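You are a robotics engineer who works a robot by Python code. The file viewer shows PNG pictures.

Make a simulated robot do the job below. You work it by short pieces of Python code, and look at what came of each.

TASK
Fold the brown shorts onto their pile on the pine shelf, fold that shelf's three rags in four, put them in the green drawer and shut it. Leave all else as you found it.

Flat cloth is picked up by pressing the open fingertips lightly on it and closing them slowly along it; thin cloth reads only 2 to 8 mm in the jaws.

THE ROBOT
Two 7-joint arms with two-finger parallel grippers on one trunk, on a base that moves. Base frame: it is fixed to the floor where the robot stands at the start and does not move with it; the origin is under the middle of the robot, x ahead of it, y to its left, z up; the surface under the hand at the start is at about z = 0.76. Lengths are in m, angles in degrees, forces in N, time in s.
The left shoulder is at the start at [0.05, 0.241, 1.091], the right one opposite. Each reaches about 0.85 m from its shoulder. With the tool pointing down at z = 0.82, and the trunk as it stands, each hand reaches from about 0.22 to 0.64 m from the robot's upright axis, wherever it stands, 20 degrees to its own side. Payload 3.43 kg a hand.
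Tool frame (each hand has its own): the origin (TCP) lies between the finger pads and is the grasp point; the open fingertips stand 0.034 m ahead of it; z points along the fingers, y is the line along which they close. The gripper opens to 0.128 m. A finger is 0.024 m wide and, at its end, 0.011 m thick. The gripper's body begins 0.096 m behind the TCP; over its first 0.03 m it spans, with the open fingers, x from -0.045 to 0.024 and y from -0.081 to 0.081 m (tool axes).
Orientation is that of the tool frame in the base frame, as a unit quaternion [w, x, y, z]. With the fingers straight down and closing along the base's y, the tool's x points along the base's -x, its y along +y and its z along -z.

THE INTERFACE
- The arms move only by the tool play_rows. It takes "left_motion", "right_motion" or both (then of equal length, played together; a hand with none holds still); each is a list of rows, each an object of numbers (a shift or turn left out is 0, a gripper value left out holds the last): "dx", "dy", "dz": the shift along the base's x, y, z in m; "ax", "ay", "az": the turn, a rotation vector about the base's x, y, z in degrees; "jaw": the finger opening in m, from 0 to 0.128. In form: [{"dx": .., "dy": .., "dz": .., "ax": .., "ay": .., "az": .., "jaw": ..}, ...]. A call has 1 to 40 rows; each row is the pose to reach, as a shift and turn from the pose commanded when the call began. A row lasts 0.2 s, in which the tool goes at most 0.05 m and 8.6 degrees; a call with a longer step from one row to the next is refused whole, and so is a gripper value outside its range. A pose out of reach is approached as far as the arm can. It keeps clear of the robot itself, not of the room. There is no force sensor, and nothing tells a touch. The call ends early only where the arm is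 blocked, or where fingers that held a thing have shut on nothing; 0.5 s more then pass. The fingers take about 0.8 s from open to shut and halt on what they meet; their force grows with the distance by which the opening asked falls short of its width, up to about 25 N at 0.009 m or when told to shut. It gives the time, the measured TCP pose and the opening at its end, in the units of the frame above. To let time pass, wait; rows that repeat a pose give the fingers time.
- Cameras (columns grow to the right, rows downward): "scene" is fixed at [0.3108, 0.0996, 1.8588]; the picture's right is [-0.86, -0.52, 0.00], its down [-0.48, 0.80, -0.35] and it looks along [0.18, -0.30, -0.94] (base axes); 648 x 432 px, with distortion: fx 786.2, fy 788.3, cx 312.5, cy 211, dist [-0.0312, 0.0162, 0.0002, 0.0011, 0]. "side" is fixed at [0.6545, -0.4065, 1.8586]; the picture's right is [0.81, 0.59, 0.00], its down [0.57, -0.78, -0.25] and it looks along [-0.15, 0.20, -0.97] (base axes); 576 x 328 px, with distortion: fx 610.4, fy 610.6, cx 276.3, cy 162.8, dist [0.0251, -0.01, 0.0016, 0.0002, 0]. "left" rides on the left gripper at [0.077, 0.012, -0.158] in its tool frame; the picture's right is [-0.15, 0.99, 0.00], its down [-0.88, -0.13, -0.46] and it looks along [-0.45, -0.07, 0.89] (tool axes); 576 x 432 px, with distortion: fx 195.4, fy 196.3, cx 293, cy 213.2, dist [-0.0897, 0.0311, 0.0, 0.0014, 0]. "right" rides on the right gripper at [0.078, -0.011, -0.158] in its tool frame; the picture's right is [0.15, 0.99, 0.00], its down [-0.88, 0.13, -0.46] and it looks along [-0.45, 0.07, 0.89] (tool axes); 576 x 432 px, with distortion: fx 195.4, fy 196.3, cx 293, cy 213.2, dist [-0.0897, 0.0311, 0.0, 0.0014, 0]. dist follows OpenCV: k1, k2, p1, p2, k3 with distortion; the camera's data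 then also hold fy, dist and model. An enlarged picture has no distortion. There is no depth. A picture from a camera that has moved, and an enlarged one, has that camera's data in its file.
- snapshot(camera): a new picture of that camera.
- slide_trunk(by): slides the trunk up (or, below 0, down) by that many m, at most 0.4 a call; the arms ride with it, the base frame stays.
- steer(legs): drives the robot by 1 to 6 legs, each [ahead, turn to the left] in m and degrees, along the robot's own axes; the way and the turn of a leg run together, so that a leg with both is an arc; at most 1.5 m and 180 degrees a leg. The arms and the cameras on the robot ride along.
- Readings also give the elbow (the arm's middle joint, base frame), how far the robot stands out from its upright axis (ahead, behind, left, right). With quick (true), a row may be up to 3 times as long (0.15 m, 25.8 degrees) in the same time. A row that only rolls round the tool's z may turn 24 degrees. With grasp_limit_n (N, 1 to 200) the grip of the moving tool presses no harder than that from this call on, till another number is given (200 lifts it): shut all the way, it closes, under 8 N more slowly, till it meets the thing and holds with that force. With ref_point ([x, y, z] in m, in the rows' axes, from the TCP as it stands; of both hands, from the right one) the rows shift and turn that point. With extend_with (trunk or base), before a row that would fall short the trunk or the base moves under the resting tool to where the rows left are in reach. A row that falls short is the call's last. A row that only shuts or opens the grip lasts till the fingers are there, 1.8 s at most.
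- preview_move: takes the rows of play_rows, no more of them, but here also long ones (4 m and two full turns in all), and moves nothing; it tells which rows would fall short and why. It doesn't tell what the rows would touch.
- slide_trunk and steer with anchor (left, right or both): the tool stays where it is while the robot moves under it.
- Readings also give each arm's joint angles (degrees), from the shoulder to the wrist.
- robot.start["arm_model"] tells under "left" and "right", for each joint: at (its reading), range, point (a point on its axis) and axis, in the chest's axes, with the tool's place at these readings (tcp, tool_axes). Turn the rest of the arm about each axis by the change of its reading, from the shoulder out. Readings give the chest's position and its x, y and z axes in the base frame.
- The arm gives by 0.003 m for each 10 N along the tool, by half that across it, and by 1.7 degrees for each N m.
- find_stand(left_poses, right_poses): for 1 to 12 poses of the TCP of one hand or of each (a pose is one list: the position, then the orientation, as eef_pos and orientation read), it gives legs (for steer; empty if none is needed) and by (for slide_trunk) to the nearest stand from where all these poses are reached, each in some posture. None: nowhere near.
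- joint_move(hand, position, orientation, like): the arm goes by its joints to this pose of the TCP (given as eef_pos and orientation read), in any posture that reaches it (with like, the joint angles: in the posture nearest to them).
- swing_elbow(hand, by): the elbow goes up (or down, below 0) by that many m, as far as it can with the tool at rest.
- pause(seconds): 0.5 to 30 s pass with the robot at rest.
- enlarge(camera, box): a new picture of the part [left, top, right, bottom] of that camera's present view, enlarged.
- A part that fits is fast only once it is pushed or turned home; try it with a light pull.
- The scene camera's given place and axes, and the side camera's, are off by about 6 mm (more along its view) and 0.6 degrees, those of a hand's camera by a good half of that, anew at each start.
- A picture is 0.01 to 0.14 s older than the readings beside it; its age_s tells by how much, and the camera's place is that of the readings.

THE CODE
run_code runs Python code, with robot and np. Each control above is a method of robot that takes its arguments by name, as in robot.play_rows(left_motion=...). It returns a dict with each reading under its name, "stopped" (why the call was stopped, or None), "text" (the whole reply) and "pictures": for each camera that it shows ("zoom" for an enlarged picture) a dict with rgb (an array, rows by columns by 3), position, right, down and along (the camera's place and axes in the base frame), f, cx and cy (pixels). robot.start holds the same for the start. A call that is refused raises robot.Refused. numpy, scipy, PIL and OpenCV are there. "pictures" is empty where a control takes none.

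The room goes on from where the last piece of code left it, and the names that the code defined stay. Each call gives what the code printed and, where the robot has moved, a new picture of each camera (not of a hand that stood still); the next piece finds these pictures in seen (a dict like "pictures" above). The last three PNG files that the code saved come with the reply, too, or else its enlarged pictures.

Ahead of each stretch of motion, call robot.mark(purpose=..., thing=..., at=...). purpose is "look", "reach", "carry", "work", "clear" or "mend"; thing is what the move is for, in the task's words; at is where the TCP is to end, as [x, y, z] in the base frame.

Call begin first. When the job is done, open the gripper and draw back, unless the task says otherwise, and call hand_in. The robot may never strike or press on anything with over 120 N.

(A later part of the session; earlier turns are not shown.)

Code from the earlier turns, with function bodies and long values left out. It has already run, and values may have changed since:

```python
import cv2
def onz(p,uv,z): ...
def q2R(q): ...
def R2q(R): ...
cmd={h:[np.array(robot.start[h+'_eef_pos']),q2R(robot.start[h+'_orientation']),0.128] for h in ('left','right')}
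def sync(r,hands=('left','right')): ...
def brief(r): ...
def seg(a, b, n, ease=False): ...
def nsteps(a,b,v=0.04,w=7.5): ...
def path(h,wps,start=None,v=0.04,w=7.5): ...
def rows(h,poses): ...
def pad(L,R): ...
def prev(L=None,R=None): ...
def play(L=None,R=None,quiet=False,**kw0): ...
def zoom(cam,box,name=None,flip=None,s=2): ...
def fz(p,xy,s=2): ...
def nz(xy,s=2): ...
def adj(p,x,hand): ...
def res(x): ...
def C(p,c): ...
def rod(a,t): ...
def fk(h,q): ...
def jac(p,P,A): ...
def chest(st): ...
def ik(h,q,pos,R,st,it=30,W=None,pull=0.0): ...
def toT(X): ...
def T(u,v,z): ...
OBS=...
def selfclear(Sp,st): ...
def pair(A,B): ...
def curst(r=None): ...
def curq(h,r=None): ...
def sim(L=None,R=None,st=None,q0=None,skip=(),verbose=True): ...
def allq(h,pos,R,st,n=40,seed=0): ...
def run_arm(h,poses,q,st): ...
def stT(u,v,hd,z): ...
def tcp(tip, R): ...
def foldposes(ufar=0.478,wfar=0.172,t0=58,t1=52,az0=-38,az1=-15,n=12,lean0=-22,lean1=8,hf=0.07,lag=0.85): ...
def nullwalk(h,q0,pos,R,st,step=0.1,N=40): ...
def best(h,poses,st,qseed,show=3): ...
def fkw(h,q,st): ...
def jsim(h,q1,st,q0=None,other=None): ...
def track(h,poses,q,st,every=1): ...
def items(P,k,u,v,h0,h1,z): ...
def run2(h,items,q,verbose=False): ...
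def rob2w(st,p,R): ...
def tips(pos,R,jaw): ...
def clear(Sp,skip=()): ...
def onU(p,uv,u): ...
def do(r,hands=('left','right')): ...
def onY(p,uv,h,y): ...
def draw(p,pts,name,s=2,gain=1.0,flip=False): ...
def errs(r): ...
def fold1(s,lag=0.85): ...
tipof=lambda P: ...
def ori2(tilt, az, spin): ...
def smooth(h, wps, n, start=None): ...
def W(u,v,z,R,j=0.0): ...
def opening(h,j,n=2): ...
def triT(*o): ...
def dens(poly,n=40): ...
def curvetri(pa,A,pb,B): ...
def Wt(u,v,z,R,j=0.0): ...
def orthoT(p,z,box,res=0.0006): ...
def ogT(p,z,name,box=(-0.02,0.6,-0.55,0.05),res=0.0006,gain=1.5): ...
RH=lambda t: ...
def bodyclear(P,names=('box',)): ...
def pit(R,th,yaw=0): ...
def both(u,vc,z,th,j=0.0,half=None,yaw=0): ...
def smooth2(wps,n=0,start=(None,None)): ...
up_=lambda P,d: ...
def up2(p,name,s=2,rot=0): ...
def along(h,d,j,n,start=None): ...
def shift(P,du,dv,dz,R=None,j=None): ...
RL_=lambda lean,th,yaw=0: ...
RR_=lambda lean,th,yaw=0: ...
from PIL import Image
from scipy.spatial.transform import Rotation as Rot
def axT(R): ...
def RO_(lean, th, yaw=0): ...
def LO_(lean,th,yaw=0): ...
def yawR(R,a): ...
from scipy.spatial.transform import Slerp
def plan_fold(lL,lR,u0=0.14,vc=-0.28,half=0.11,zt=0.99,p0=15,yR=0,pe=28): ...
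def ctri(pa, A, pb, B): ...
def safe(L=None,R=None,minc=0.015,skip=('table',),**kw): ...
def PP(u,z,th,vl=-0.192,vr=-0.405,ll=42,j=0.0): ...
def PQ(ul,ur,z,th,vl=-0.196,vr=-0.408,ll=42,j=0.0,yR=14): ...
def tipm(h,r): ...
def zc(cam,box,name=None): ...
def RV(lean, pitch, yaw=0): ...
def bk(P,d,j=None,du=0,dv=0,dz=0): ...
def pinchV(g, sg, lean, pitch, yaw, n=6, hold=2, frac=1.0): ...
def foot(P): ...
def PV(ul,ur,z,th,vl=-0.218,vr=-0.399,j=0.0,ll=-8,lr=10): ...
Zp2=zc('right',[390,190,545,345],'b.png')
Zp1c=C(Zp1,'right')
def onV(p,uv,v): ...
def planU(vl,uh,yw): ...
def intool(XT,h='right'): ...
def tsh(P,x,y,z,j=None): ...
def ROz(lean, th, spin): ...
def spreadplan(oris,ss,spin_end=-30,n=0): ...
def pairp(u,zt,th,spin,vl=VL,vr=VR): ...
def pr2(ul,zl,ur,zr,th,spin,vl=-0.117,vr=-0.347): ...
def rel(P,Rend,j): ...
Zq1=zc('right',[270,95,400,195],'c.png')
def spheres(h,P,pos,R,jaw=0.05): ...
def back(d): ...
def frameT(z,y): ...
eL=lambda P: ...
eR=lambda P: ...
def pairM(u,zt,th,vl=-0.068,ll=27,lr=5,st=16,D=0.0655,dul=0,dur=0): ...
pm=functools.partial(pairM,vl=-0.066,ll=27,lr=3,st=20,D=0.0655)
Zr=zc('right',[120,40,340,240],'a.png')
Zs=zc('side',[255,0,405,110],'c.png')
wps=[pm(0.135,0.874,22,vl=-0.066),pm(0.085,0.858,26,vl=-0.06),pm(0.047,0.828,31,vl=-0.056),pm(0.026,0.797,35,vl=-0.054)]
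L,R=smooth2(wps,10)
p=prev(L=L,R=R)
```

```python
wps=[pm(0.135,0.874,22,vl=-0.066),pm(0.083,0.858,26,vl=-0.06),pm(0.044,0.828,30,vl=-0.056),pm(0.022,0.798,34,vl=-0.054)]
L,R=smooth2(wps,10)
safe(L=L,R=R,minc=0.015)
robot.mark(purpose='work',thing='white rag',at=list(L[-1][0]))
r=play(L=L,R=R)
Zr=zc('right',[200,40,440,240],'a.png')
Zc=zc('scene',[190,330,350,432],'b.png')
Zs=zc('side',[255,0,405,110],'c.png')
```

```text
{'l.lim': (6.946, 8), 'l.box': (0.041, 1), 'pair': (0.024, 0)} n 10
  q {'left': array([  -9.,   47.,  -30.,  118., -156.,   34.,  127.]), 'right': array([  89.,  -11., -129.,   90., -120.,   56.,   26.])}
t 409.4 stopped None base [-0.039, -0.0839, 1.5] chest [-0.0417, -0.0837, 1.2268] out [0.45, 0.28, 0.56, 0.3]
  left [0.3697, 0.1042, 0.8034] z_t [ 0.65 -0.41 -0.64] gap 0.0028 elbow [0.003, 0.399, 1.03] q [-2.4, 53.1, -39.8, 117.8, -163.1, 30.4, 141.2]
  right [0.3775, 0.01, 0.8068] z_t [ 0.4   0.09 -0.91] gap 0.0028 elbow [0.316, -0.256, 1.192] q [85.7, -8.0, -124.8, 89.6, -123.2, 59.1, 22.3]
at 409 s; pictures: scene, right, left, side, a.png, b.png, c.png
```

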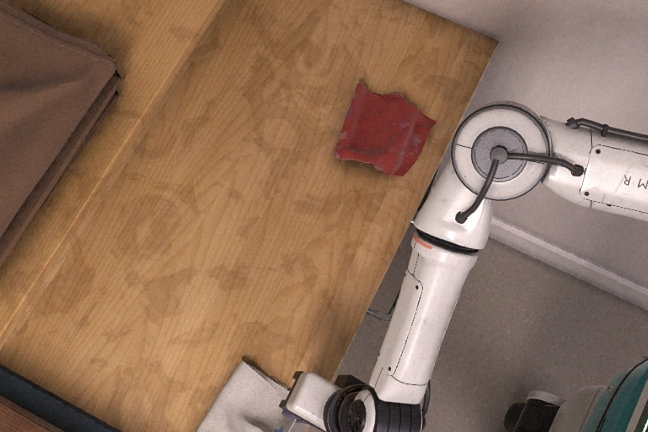

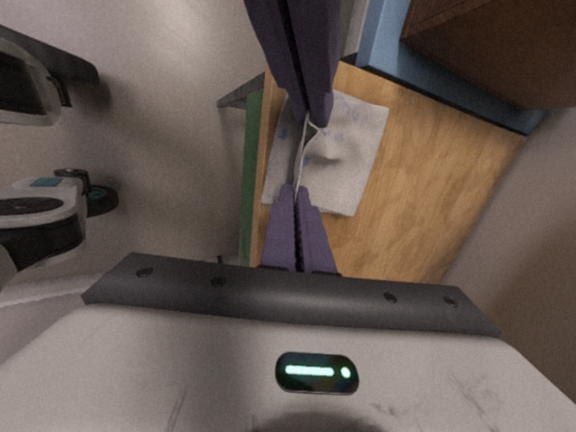

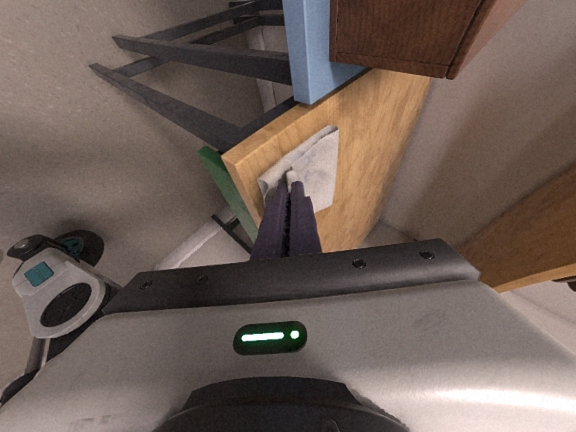

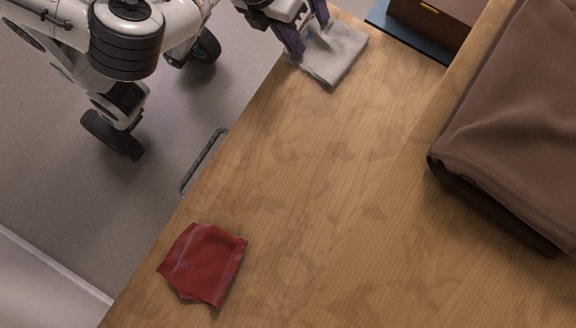

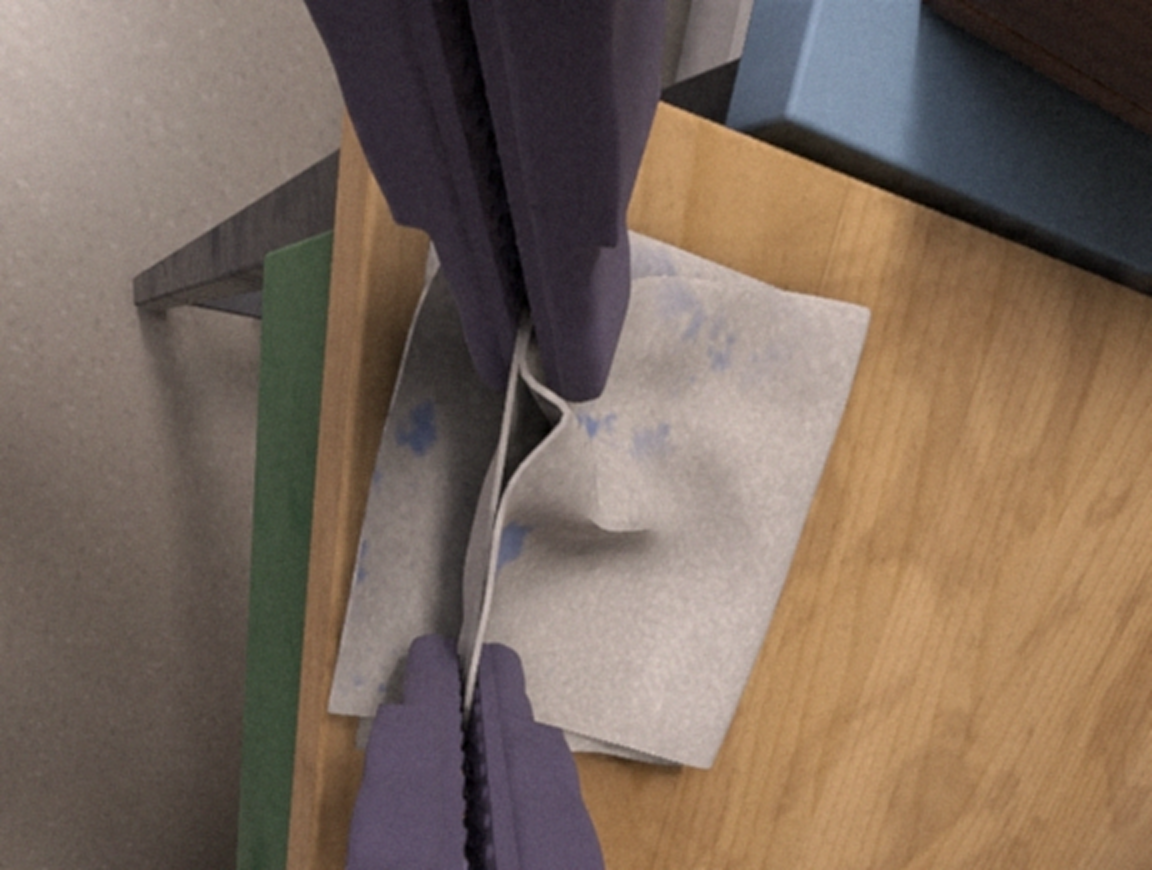

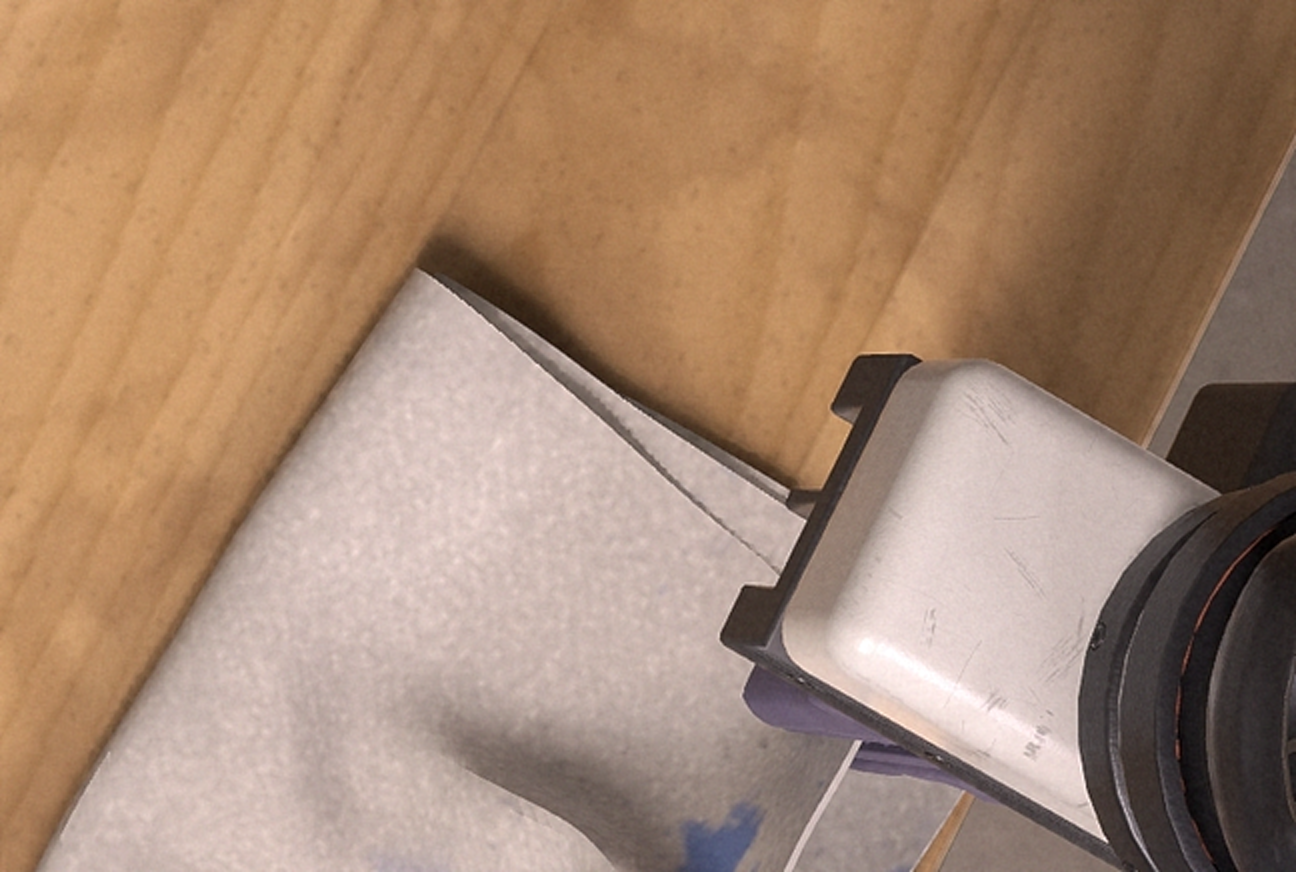

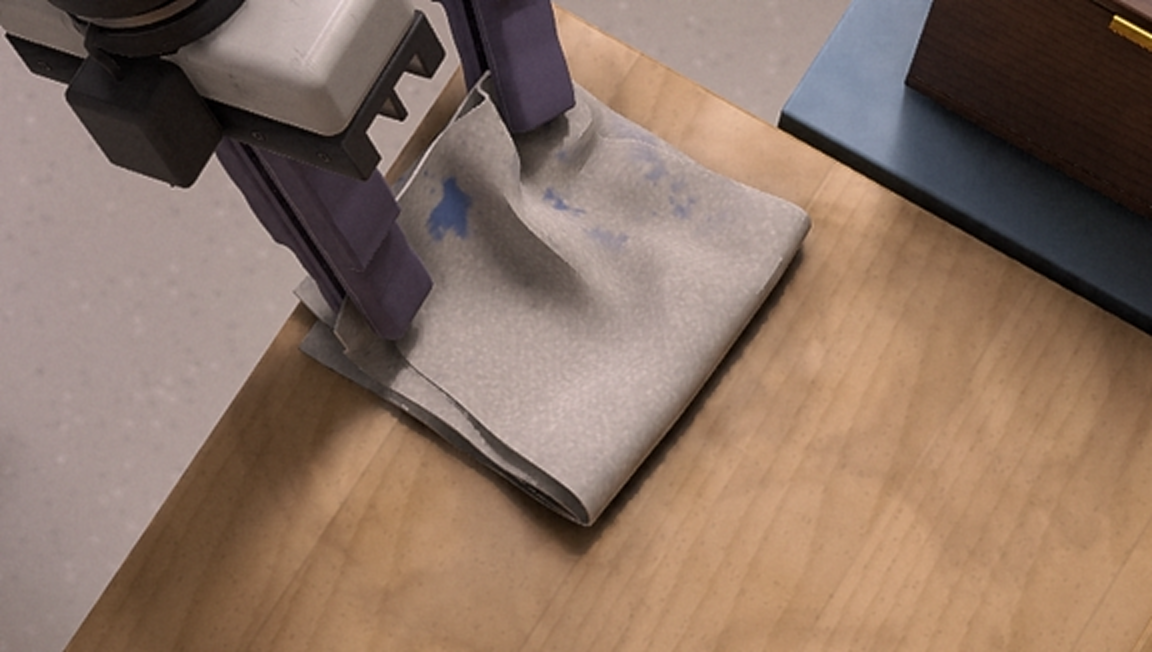

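```python
for p,z in [((868,308),0.77),((710,768),0.77)]: print(p,toT(onz(Zr,nz(p),z)).round(4))
l0,r0=cmd['left'],cmd['right']
def rel(P,Rend,j,dv=0):
    sl=Slerp([0,1],Rot.concatenate([P[1],Rend]))
    return [shift(P,-0.002,0,0,j=0.012),shift(P,-0.005,0,0.001,j=j),shift(P,-0.016,dv*0.3,0.008,R=sl(0.4),j=j),shift(P,-0.034,dv,0.03,R=sl(1),j=0.02)]
L1=rel(l0,LO_(27,36,0),0.016,0.008); R1=rel(r0,RR_(5,24,0),0.018,-0.002)
L1+=[shift(L1[-1],-0.005,0.005,0.035,R=LO_(27,29,0))]; R1+=[shift(R1[-1],-0.003,-0.02,0.035,R=RR_(5,20,0))]
safe(L=L1,R=R1,minc=0.015); p=prev(L=L1,R=R1); assert 'every row is in reach' in p['text']
robot.mark(purpose='clear',thing='white rag',at=list(L1[-1][0]))
r=play(L=L1,R=R1)
Zr=zc('right',[240,40,440,240],'a.png')
Zl=zc('left',[240,110,400,240],'b.png')
Zs=zc('side',[265,0,385,100],'c.png')
```

```text
(868, 308) [ 0.1397 -0.0205  0.77  ]
(710, 768) [ 0.1322 -0.1572  0.77  ]
{'l.lim': (1.146, 1), 'pair': (0.021, 2)} n 5
  q {'left': array([   6.,   65.,  -37.,  132., -135.,   48.,  141.]), 'right': array([  95.,   -0., -119.,  106., -117.,   62.,   23.])}
every row is in reach
t 411.0 stopped None base [-0.039, -0.0839, 1.5] chest [-0.0416, -0.0838, 1.2255] out [0.42, 0.28, 0.58, 0.3]
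  left [0.3361, 0.1151, 0.873] z_t [ 0.47 -0.42 -0.78] gap 0.0199 elbow [0.018, 0.431, 1.076] q [2.4, 63.0, -31.9, 131.7, -134.6, 50.1, 138.6]
  right [0.345, -0.0161, 0.872] z_t [ 0.33  0.12 -0.94] gap 0.021 elbow [0.3241, -0.299, 1.241] q [94.7, 0.2, -119.2, 105.9, -117.1, 61.9, 23.2]
at 411 s; pictures: scene, right, left, side, a.png, b.png, c.png
```

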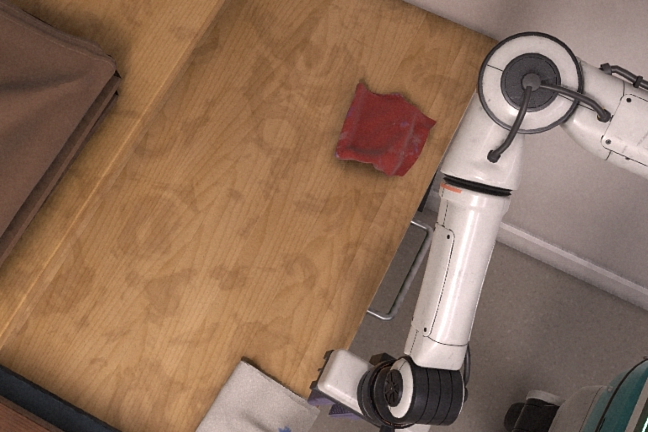

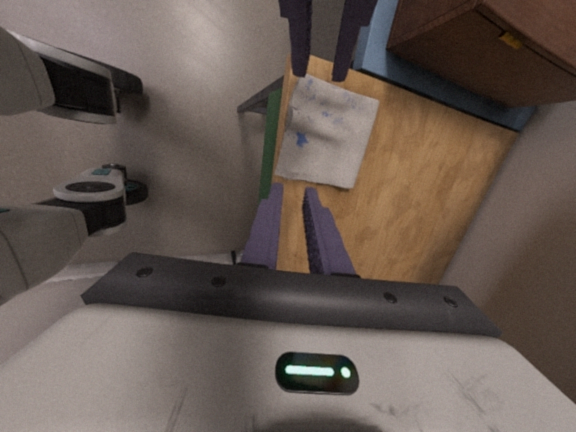

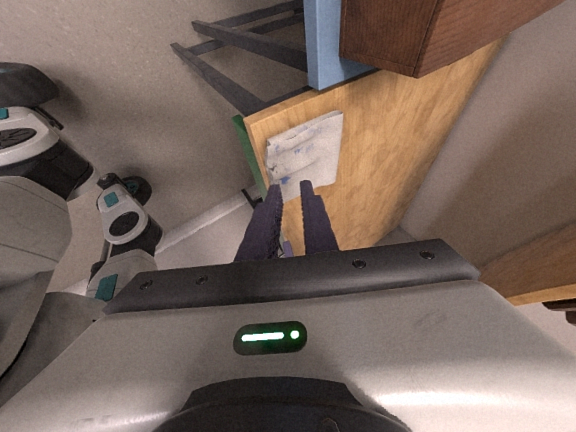

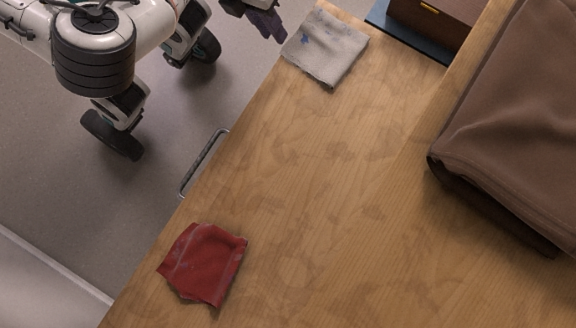

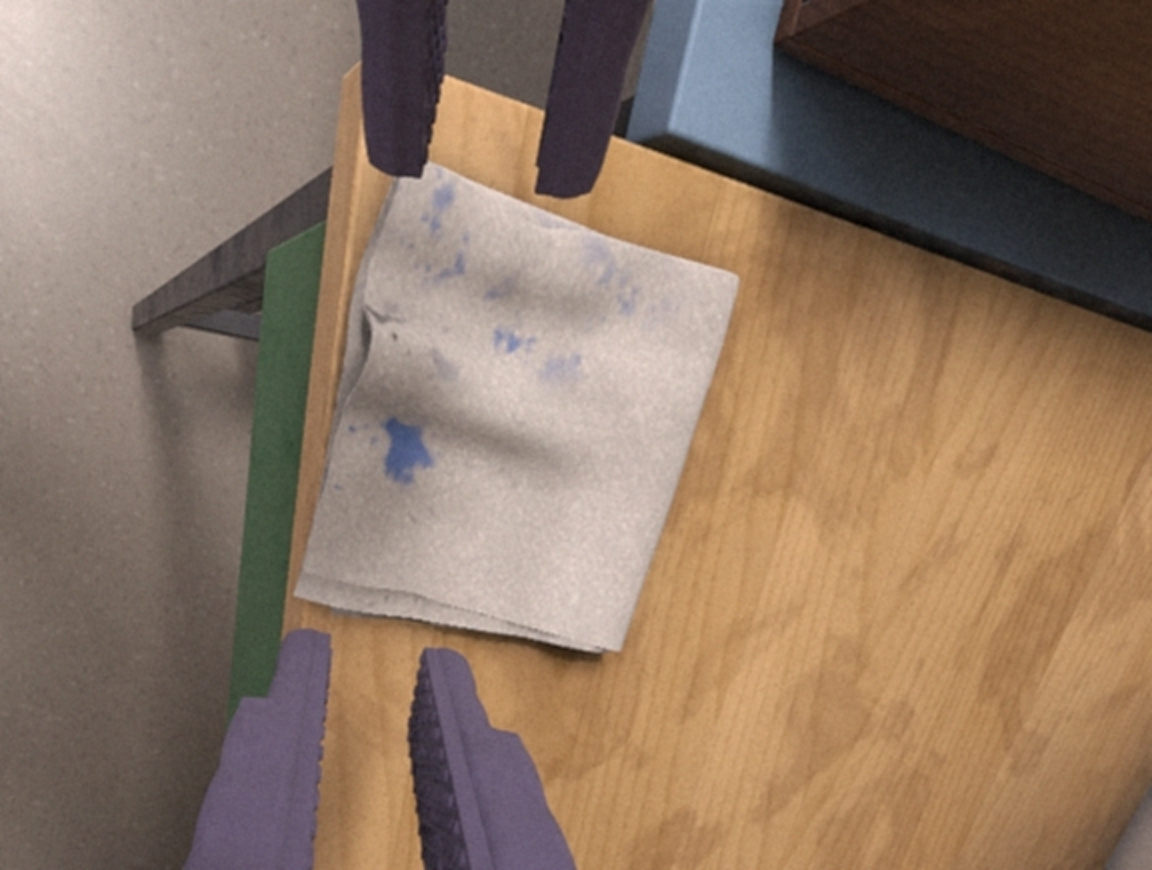

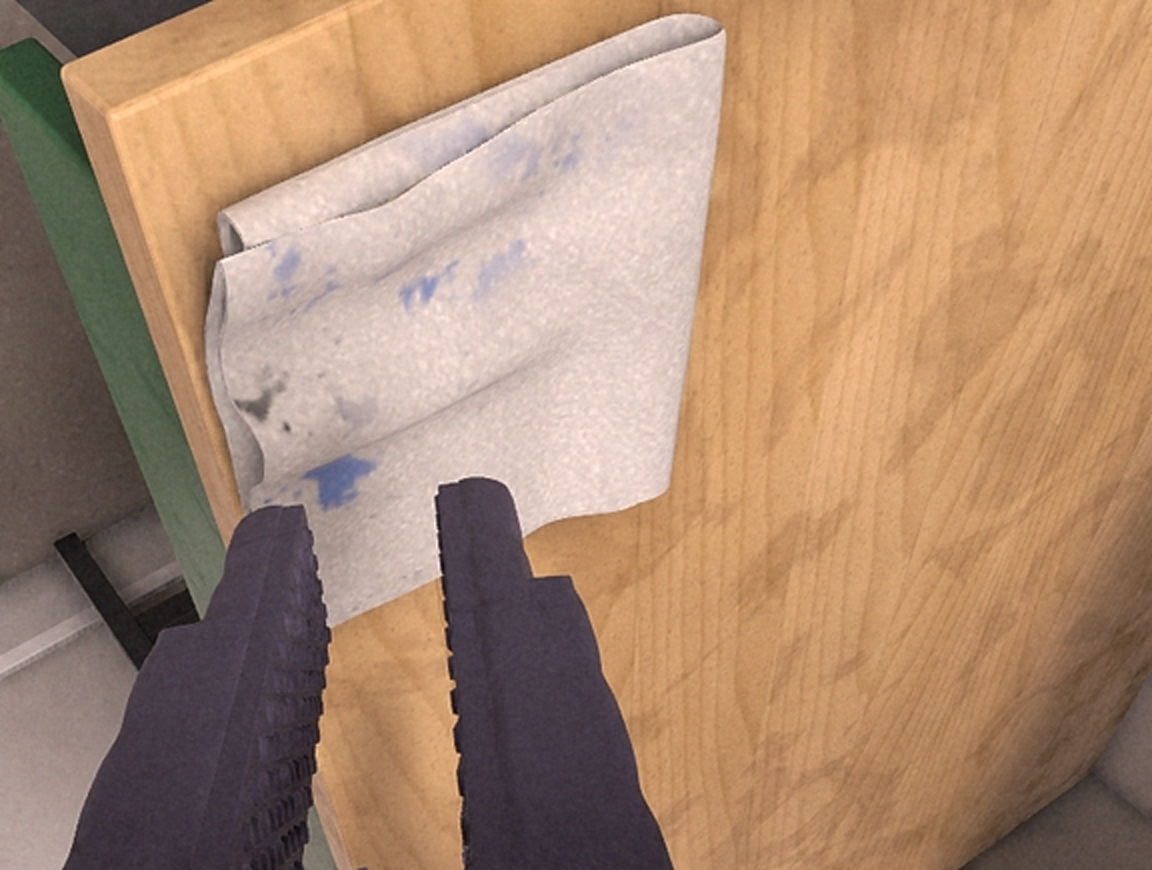

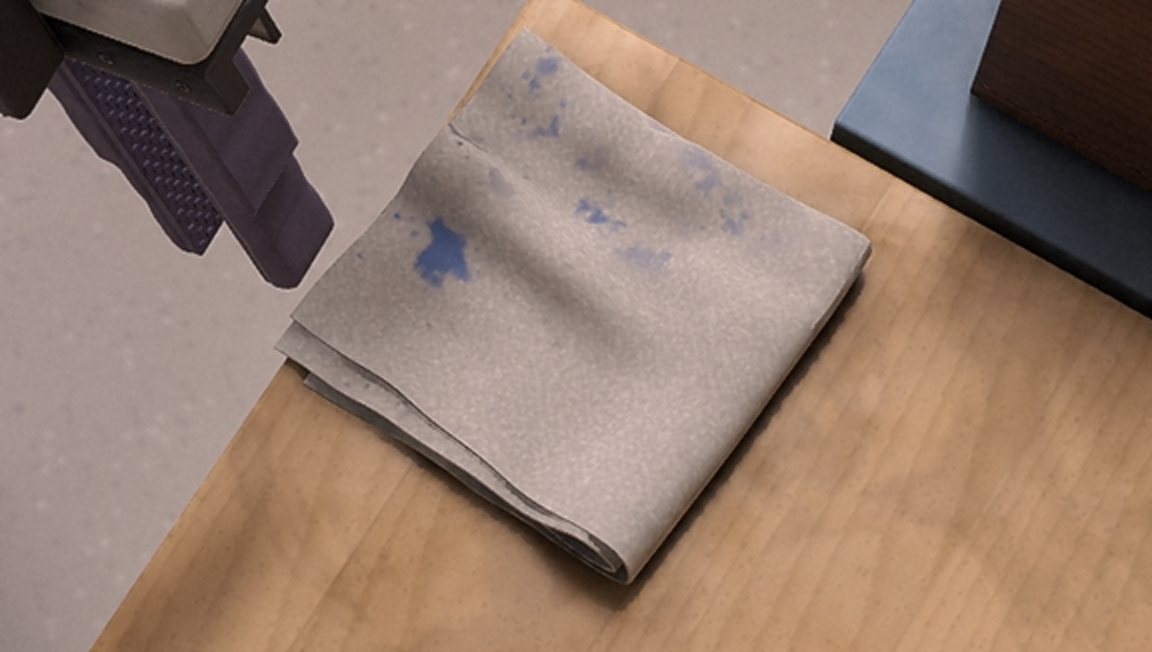

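```python
OBS['white']=([-0.005,-0.158,0.76],[0.14,-0.015,0.782])
def crop(Z,box,k,name):
    im=cv2.resize(Z['rgb'],None,fx=2,fy=2,interpolation=cv2.INTER_CUBIC)[box[1]:box[3],box[0]:box[2]]
    im=cv2.resize(im,None,fx=k,fy=k,interpolation=cv2.INTER_CUBIC).astype(float)
    im=(255*(im/255)**0.65).clip(0,255).astype(np.uint8); Image.fromarray(im).save(name)
crop(Zq1,(100,380,400,720),3,'a.png'); crop(Zp1c,(290,540,610,840),3,'b.png'); crop(Zp2,(600,580,940,870),3,'c.png')
print(toT(Zq1['position']))
```

```text
[ 0.2132 -0.5449  1.3743]
at 411 s; pictures: a.png, b.png, c.png
```

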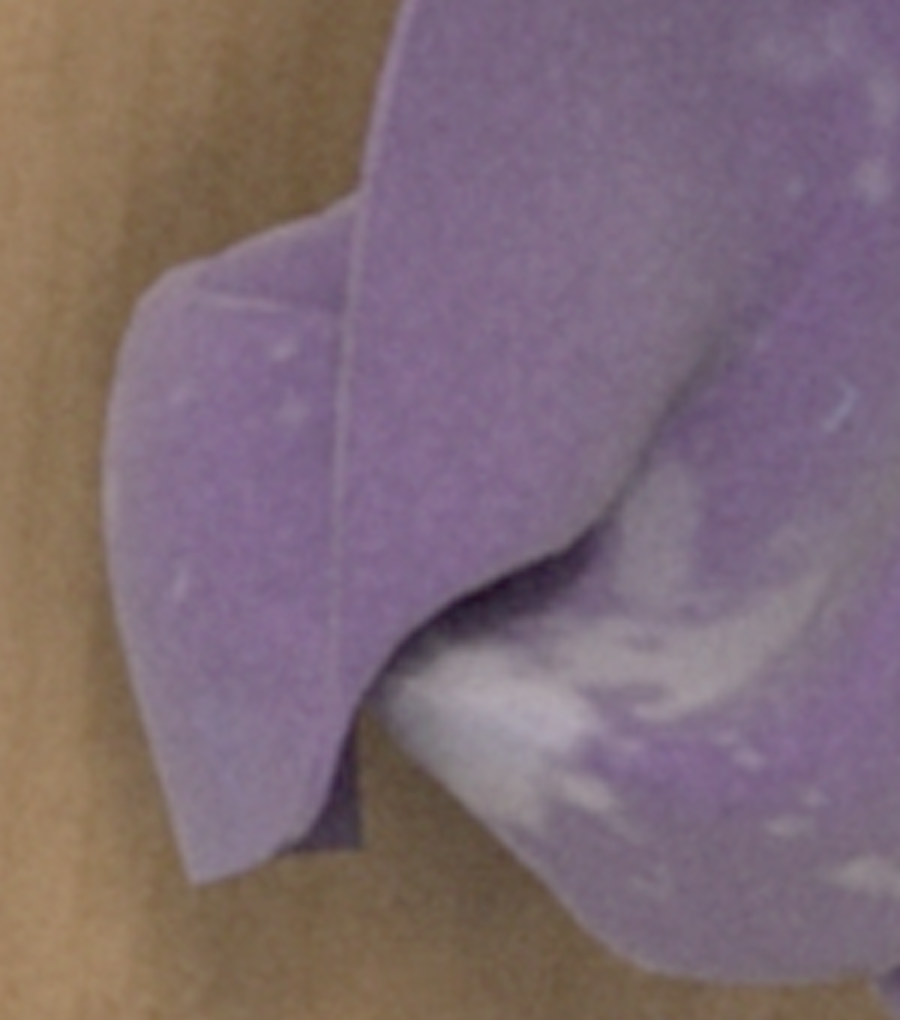

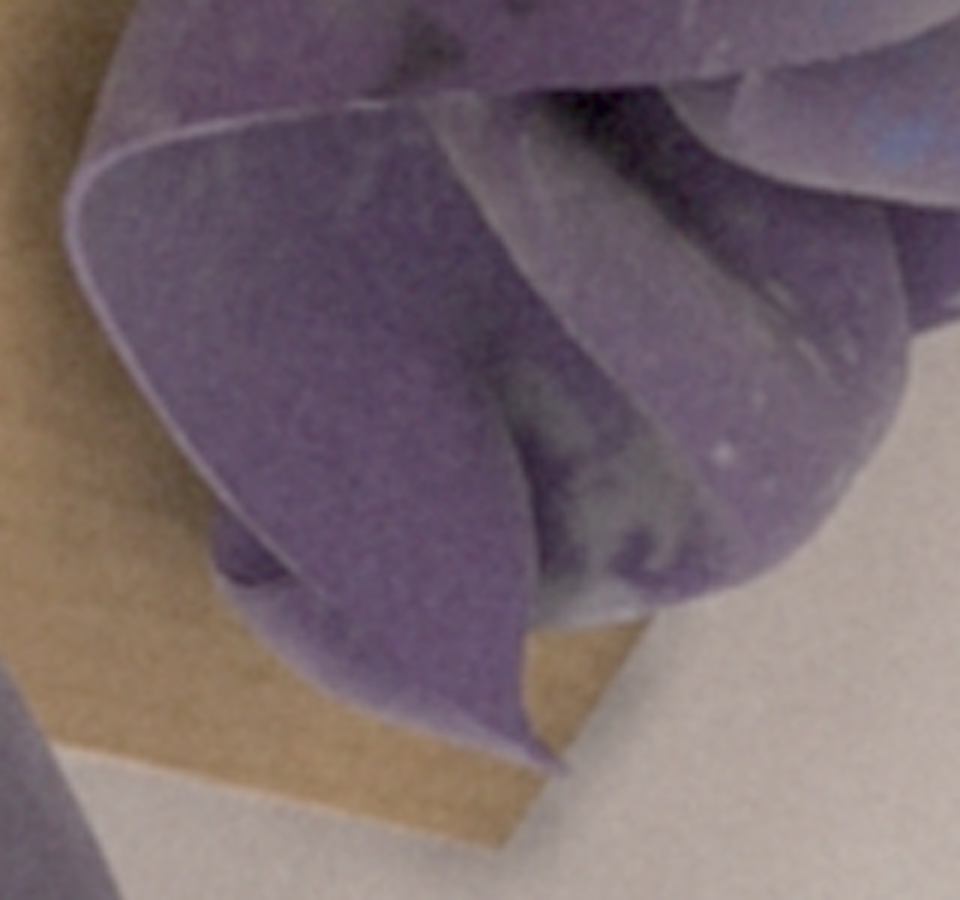

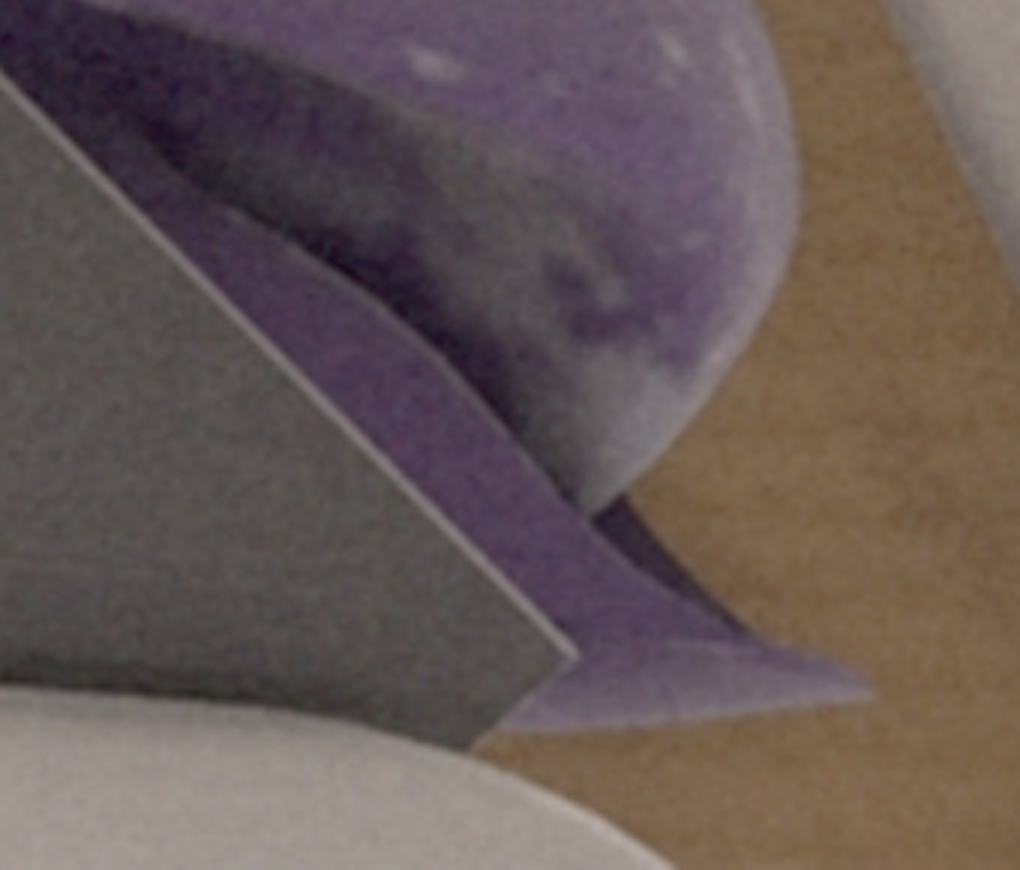

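```python
print(triT((Zq1,nz((165,673))),(Zp1c,nz((478,797))),(Zp2,nz((891,811)))))
HR=W(0.272,-0.69,1.205,RR_(-30,30,0),0.025)
R=smooth('right',[W(0.08,-0.30,0.98,RR_(-5,16,0),0.025),W(0.16,-0.46,1.15,RR_(-15,20,0),0.025),W(0.235,-0.60,1.215,RR_(-26,27,0),0.025),HR],0)
HL=W(0.11,-0.17,0.93,RL_(62,0,5),0.04)
l0=cmd['left']
L=smooth('left',[W(0.04,-0.06,0.90,LO_(35,15,0)*Rot.from_euler('z',55,degrees=True),0.03),W(0.08,-0.11,0.93,LO_(50,5,0)*Rot.from_euler('z',120,degrees=True),0.04),HL],0)
print(len(L),len(R)); R=smooth('right',[W(0.08,-0.30,0.98,RR_(-5,16,0),0.025),W(0.16,-0.46,1.15,RR_(-15,20,0),0.025),W(0.235,-0.60,1.215,RR_(-26,27,0),0.025),HR],max(len(R),len(L)))
sim(L=L,R=R); p=prev(L=L,R=R)
```

```text
(array([ 0.3076, -0.7143,  1.1574]), array([0.0037, 0.0026, 0.0027]))
27 21
{'r.purple': (0.039, 26)} n 27
  q {'left': array([ 35.,  35., -36.,  88., -80.,  64., -63.]), 'right': array([ 122.,   32., -121.,   51.,  -98.,   77.,  -69.])}
every row is in reach
at 411 s; pictures: scene, side
```

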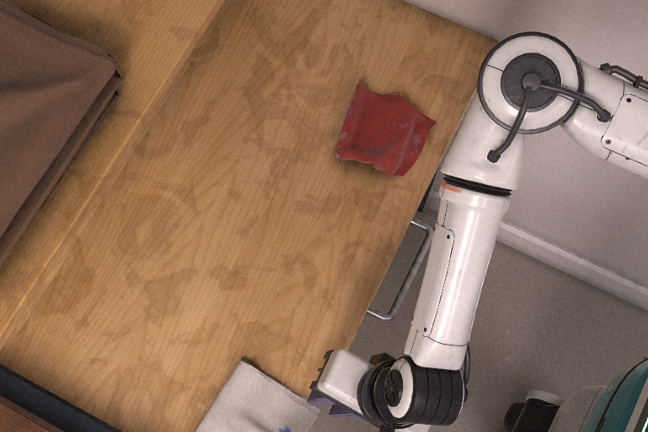

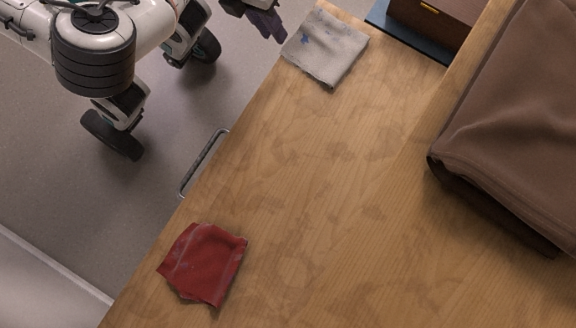

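```python
robot.mark(purpose='reach',thing='purple rag',at=list(R[-1][0]))
r=play(L=L,R=R); print(toT(np.array(r['right_elbow'])))
Zq2=zc('right',[250,110,390,220],'a.png')
Zq3=zc('right',[262,135,332,195],'b.png')
Zl=zc('left',[320,100,400,180],'c.png')
```

```text
t 416.9 stopped None base [-0.039, -0.0839, 1.5] chest [-0.0417, -0.0835, 1.2256] out [0.73, 0.28, 0.48, 0.48]
  left [0.4677, 0.0063, 0.946] z_t [ 0.15 -0.87 -0.47] gap 0.0409 elbow [0.16, 0.331, 1.021] q [35.0, 35.1, -36.0, 88.3, -81.1, 64.3, -62.3]
  right [0.6576, -0.5142, 1.2296] z_t [ 0.47 -0.47 -0.75] gap 0.0238 elbow [0.257, -0.466, 1.358] q [121.2, 31.8, -119.9, 50.9, -98.4, 76.9, -68.9]
[-0.138  -0.5953  1.358 ]
at 417 s; pictures: scene, right, left, side, a.png, b.png, c.png
```

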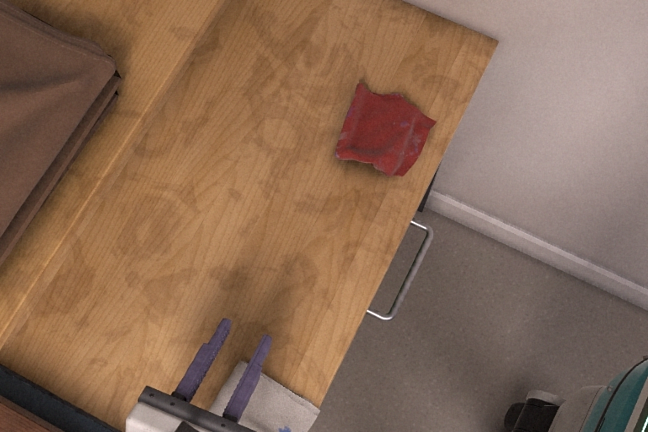

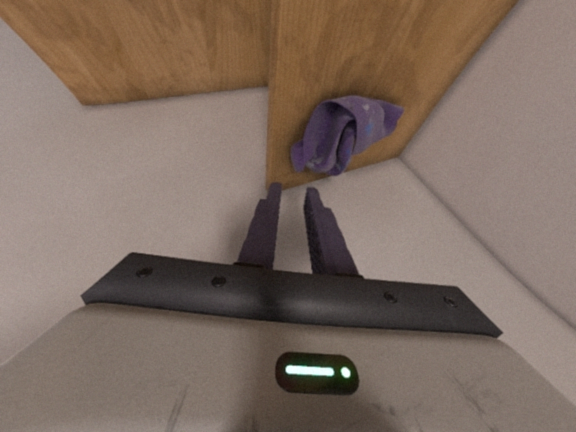

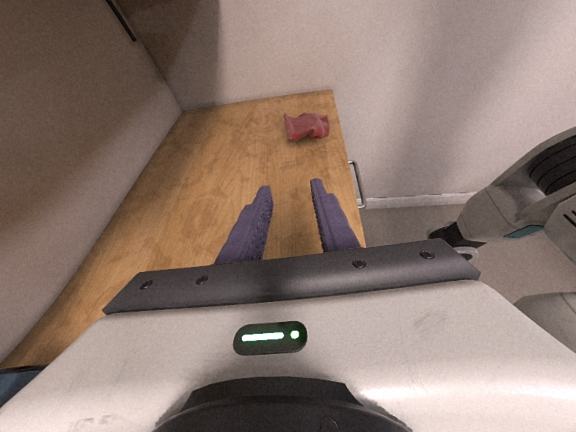

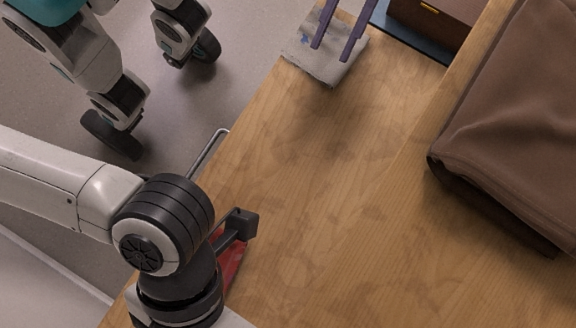

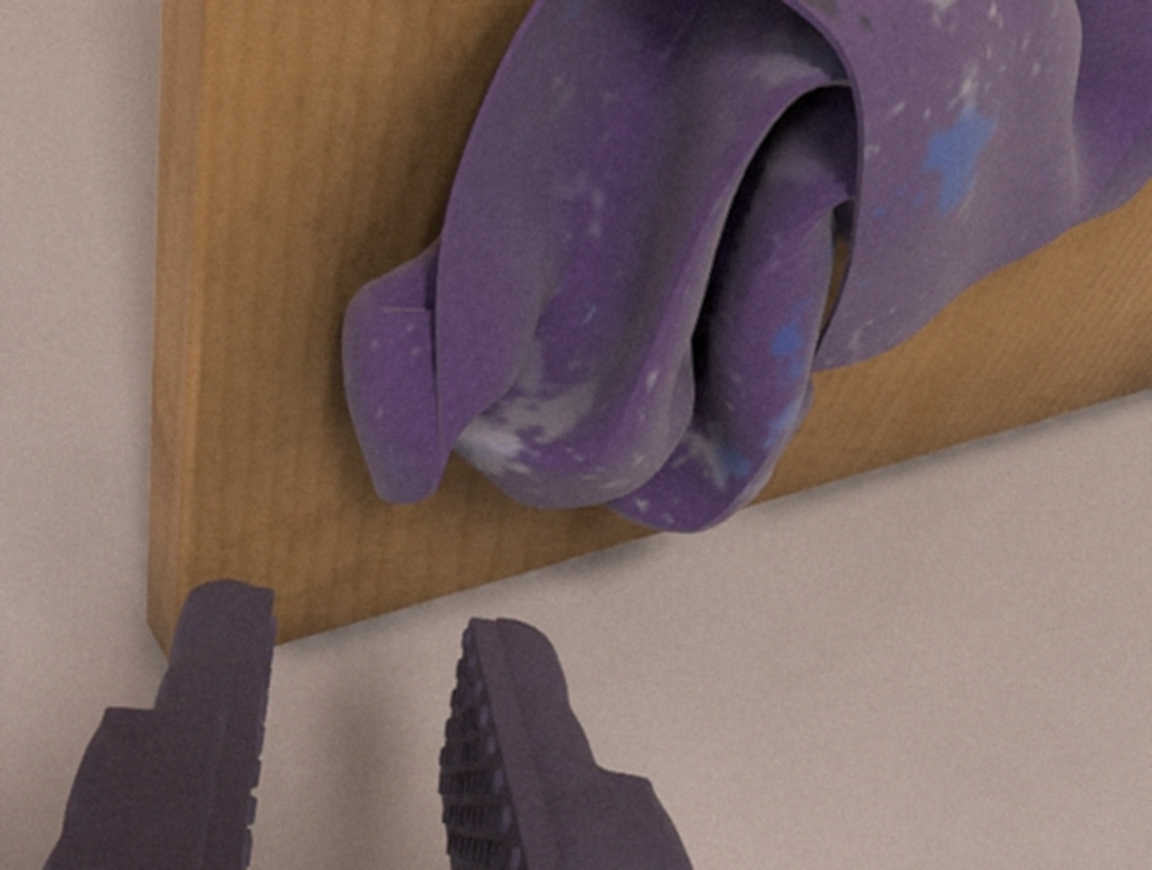

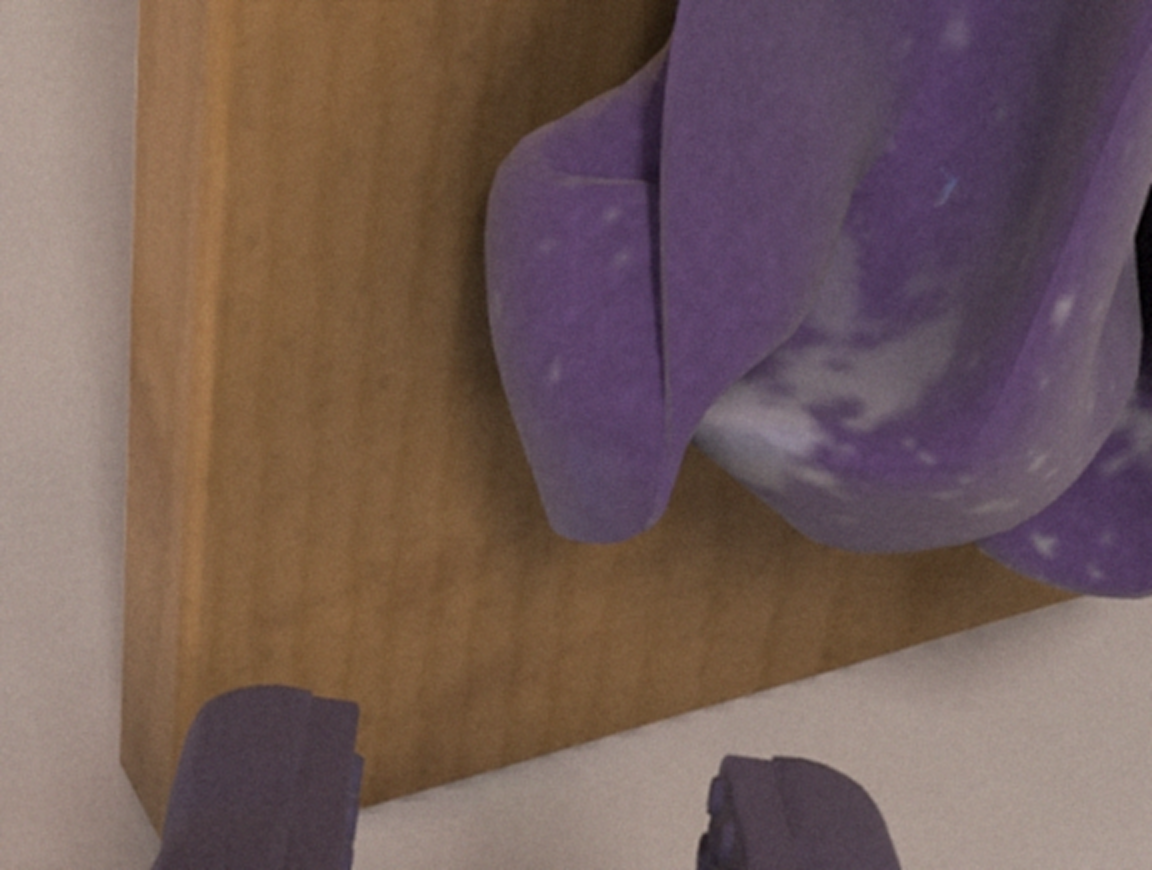

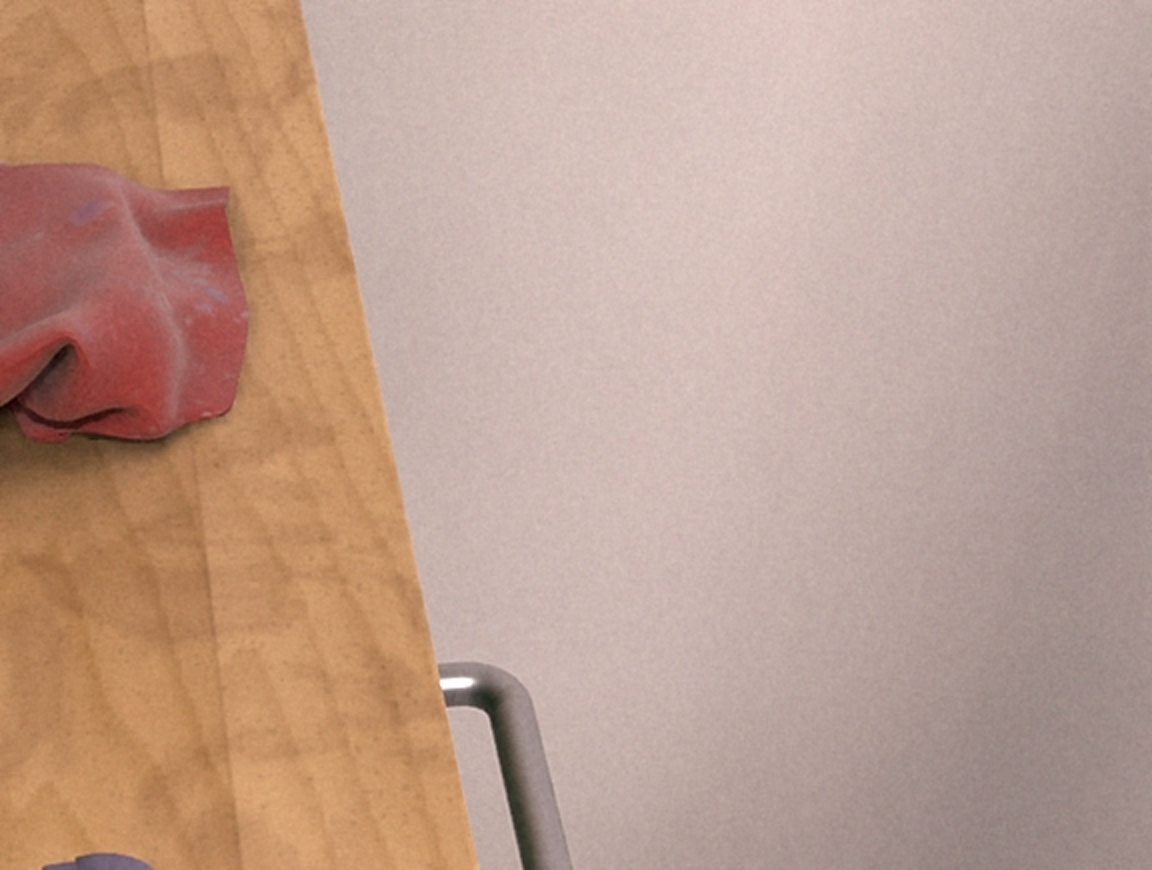

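```python
Zq2=zc('right',[275,80,415,190],'a.png')
edgeP=[(440,573),(400,576),(350,582),(325,592),(314,610),(320,640),(345,680),(385,730),(420,765),(460,790)]
edgeP2=[(660,500),(640,530),(590,552),(520,567),(440,573)]
e1=ctri(Zq1,[(213,590),(215,520),(222,440),(245,350),(285,260),(340,175),(400,138),(460,140),(520,175),(575,225),(610,300),(622,400),(618,500),(606,590)],Zp1c,edgeP2+edgeP[1:])
P=np.array([e[0] for e in e1]); print(np.cumsum(np.r_[0,np.linalg.norm(np.diff(P,axis=0),axis=1)]).round(3))
```

```text
(213, 590) [ 0.349 -0.751  1.075] 0.0
(215, 520) [ 0.314 -0.687  1.148] 0.0
(222, 440) [ 0.319 -0.68   1.134] 0.0
(245, 350) [ 0.332 -0.677  1.109] 0.0
(285, 260) [ 0.331 -0.654  1.125] 0.0014
(340, 175) [ 0.333 -0.637  1.136] 0.0017
(400, 138) [ 0.34  -0.63   1.137] 0.0
(460, 140) [ 0.348 -0.629  1.14 ] 0.0
(520, 175) [ 0.355 -0.631  1.148] 0.0001
(575, 225) [ 0.361 -0.635  1.157] 0.0001
(610, 300) [ 0.368 -0.644  1.163] 0.0
(622, 400) [ 0.374 -0.659  1.165] 0.0001
(618, 500) [ 0.382 -0.678  1.164] 0.0002
(606, 590) [ 0.389 -0.7    1.159] 0.0001
[0.    0.103 0.12  0.148 0.176 0.196 0.206 0.215 0.225 0.237 0.249 0.266
 0.287 0.31 ]
at 417 s; pictures: a.png
```

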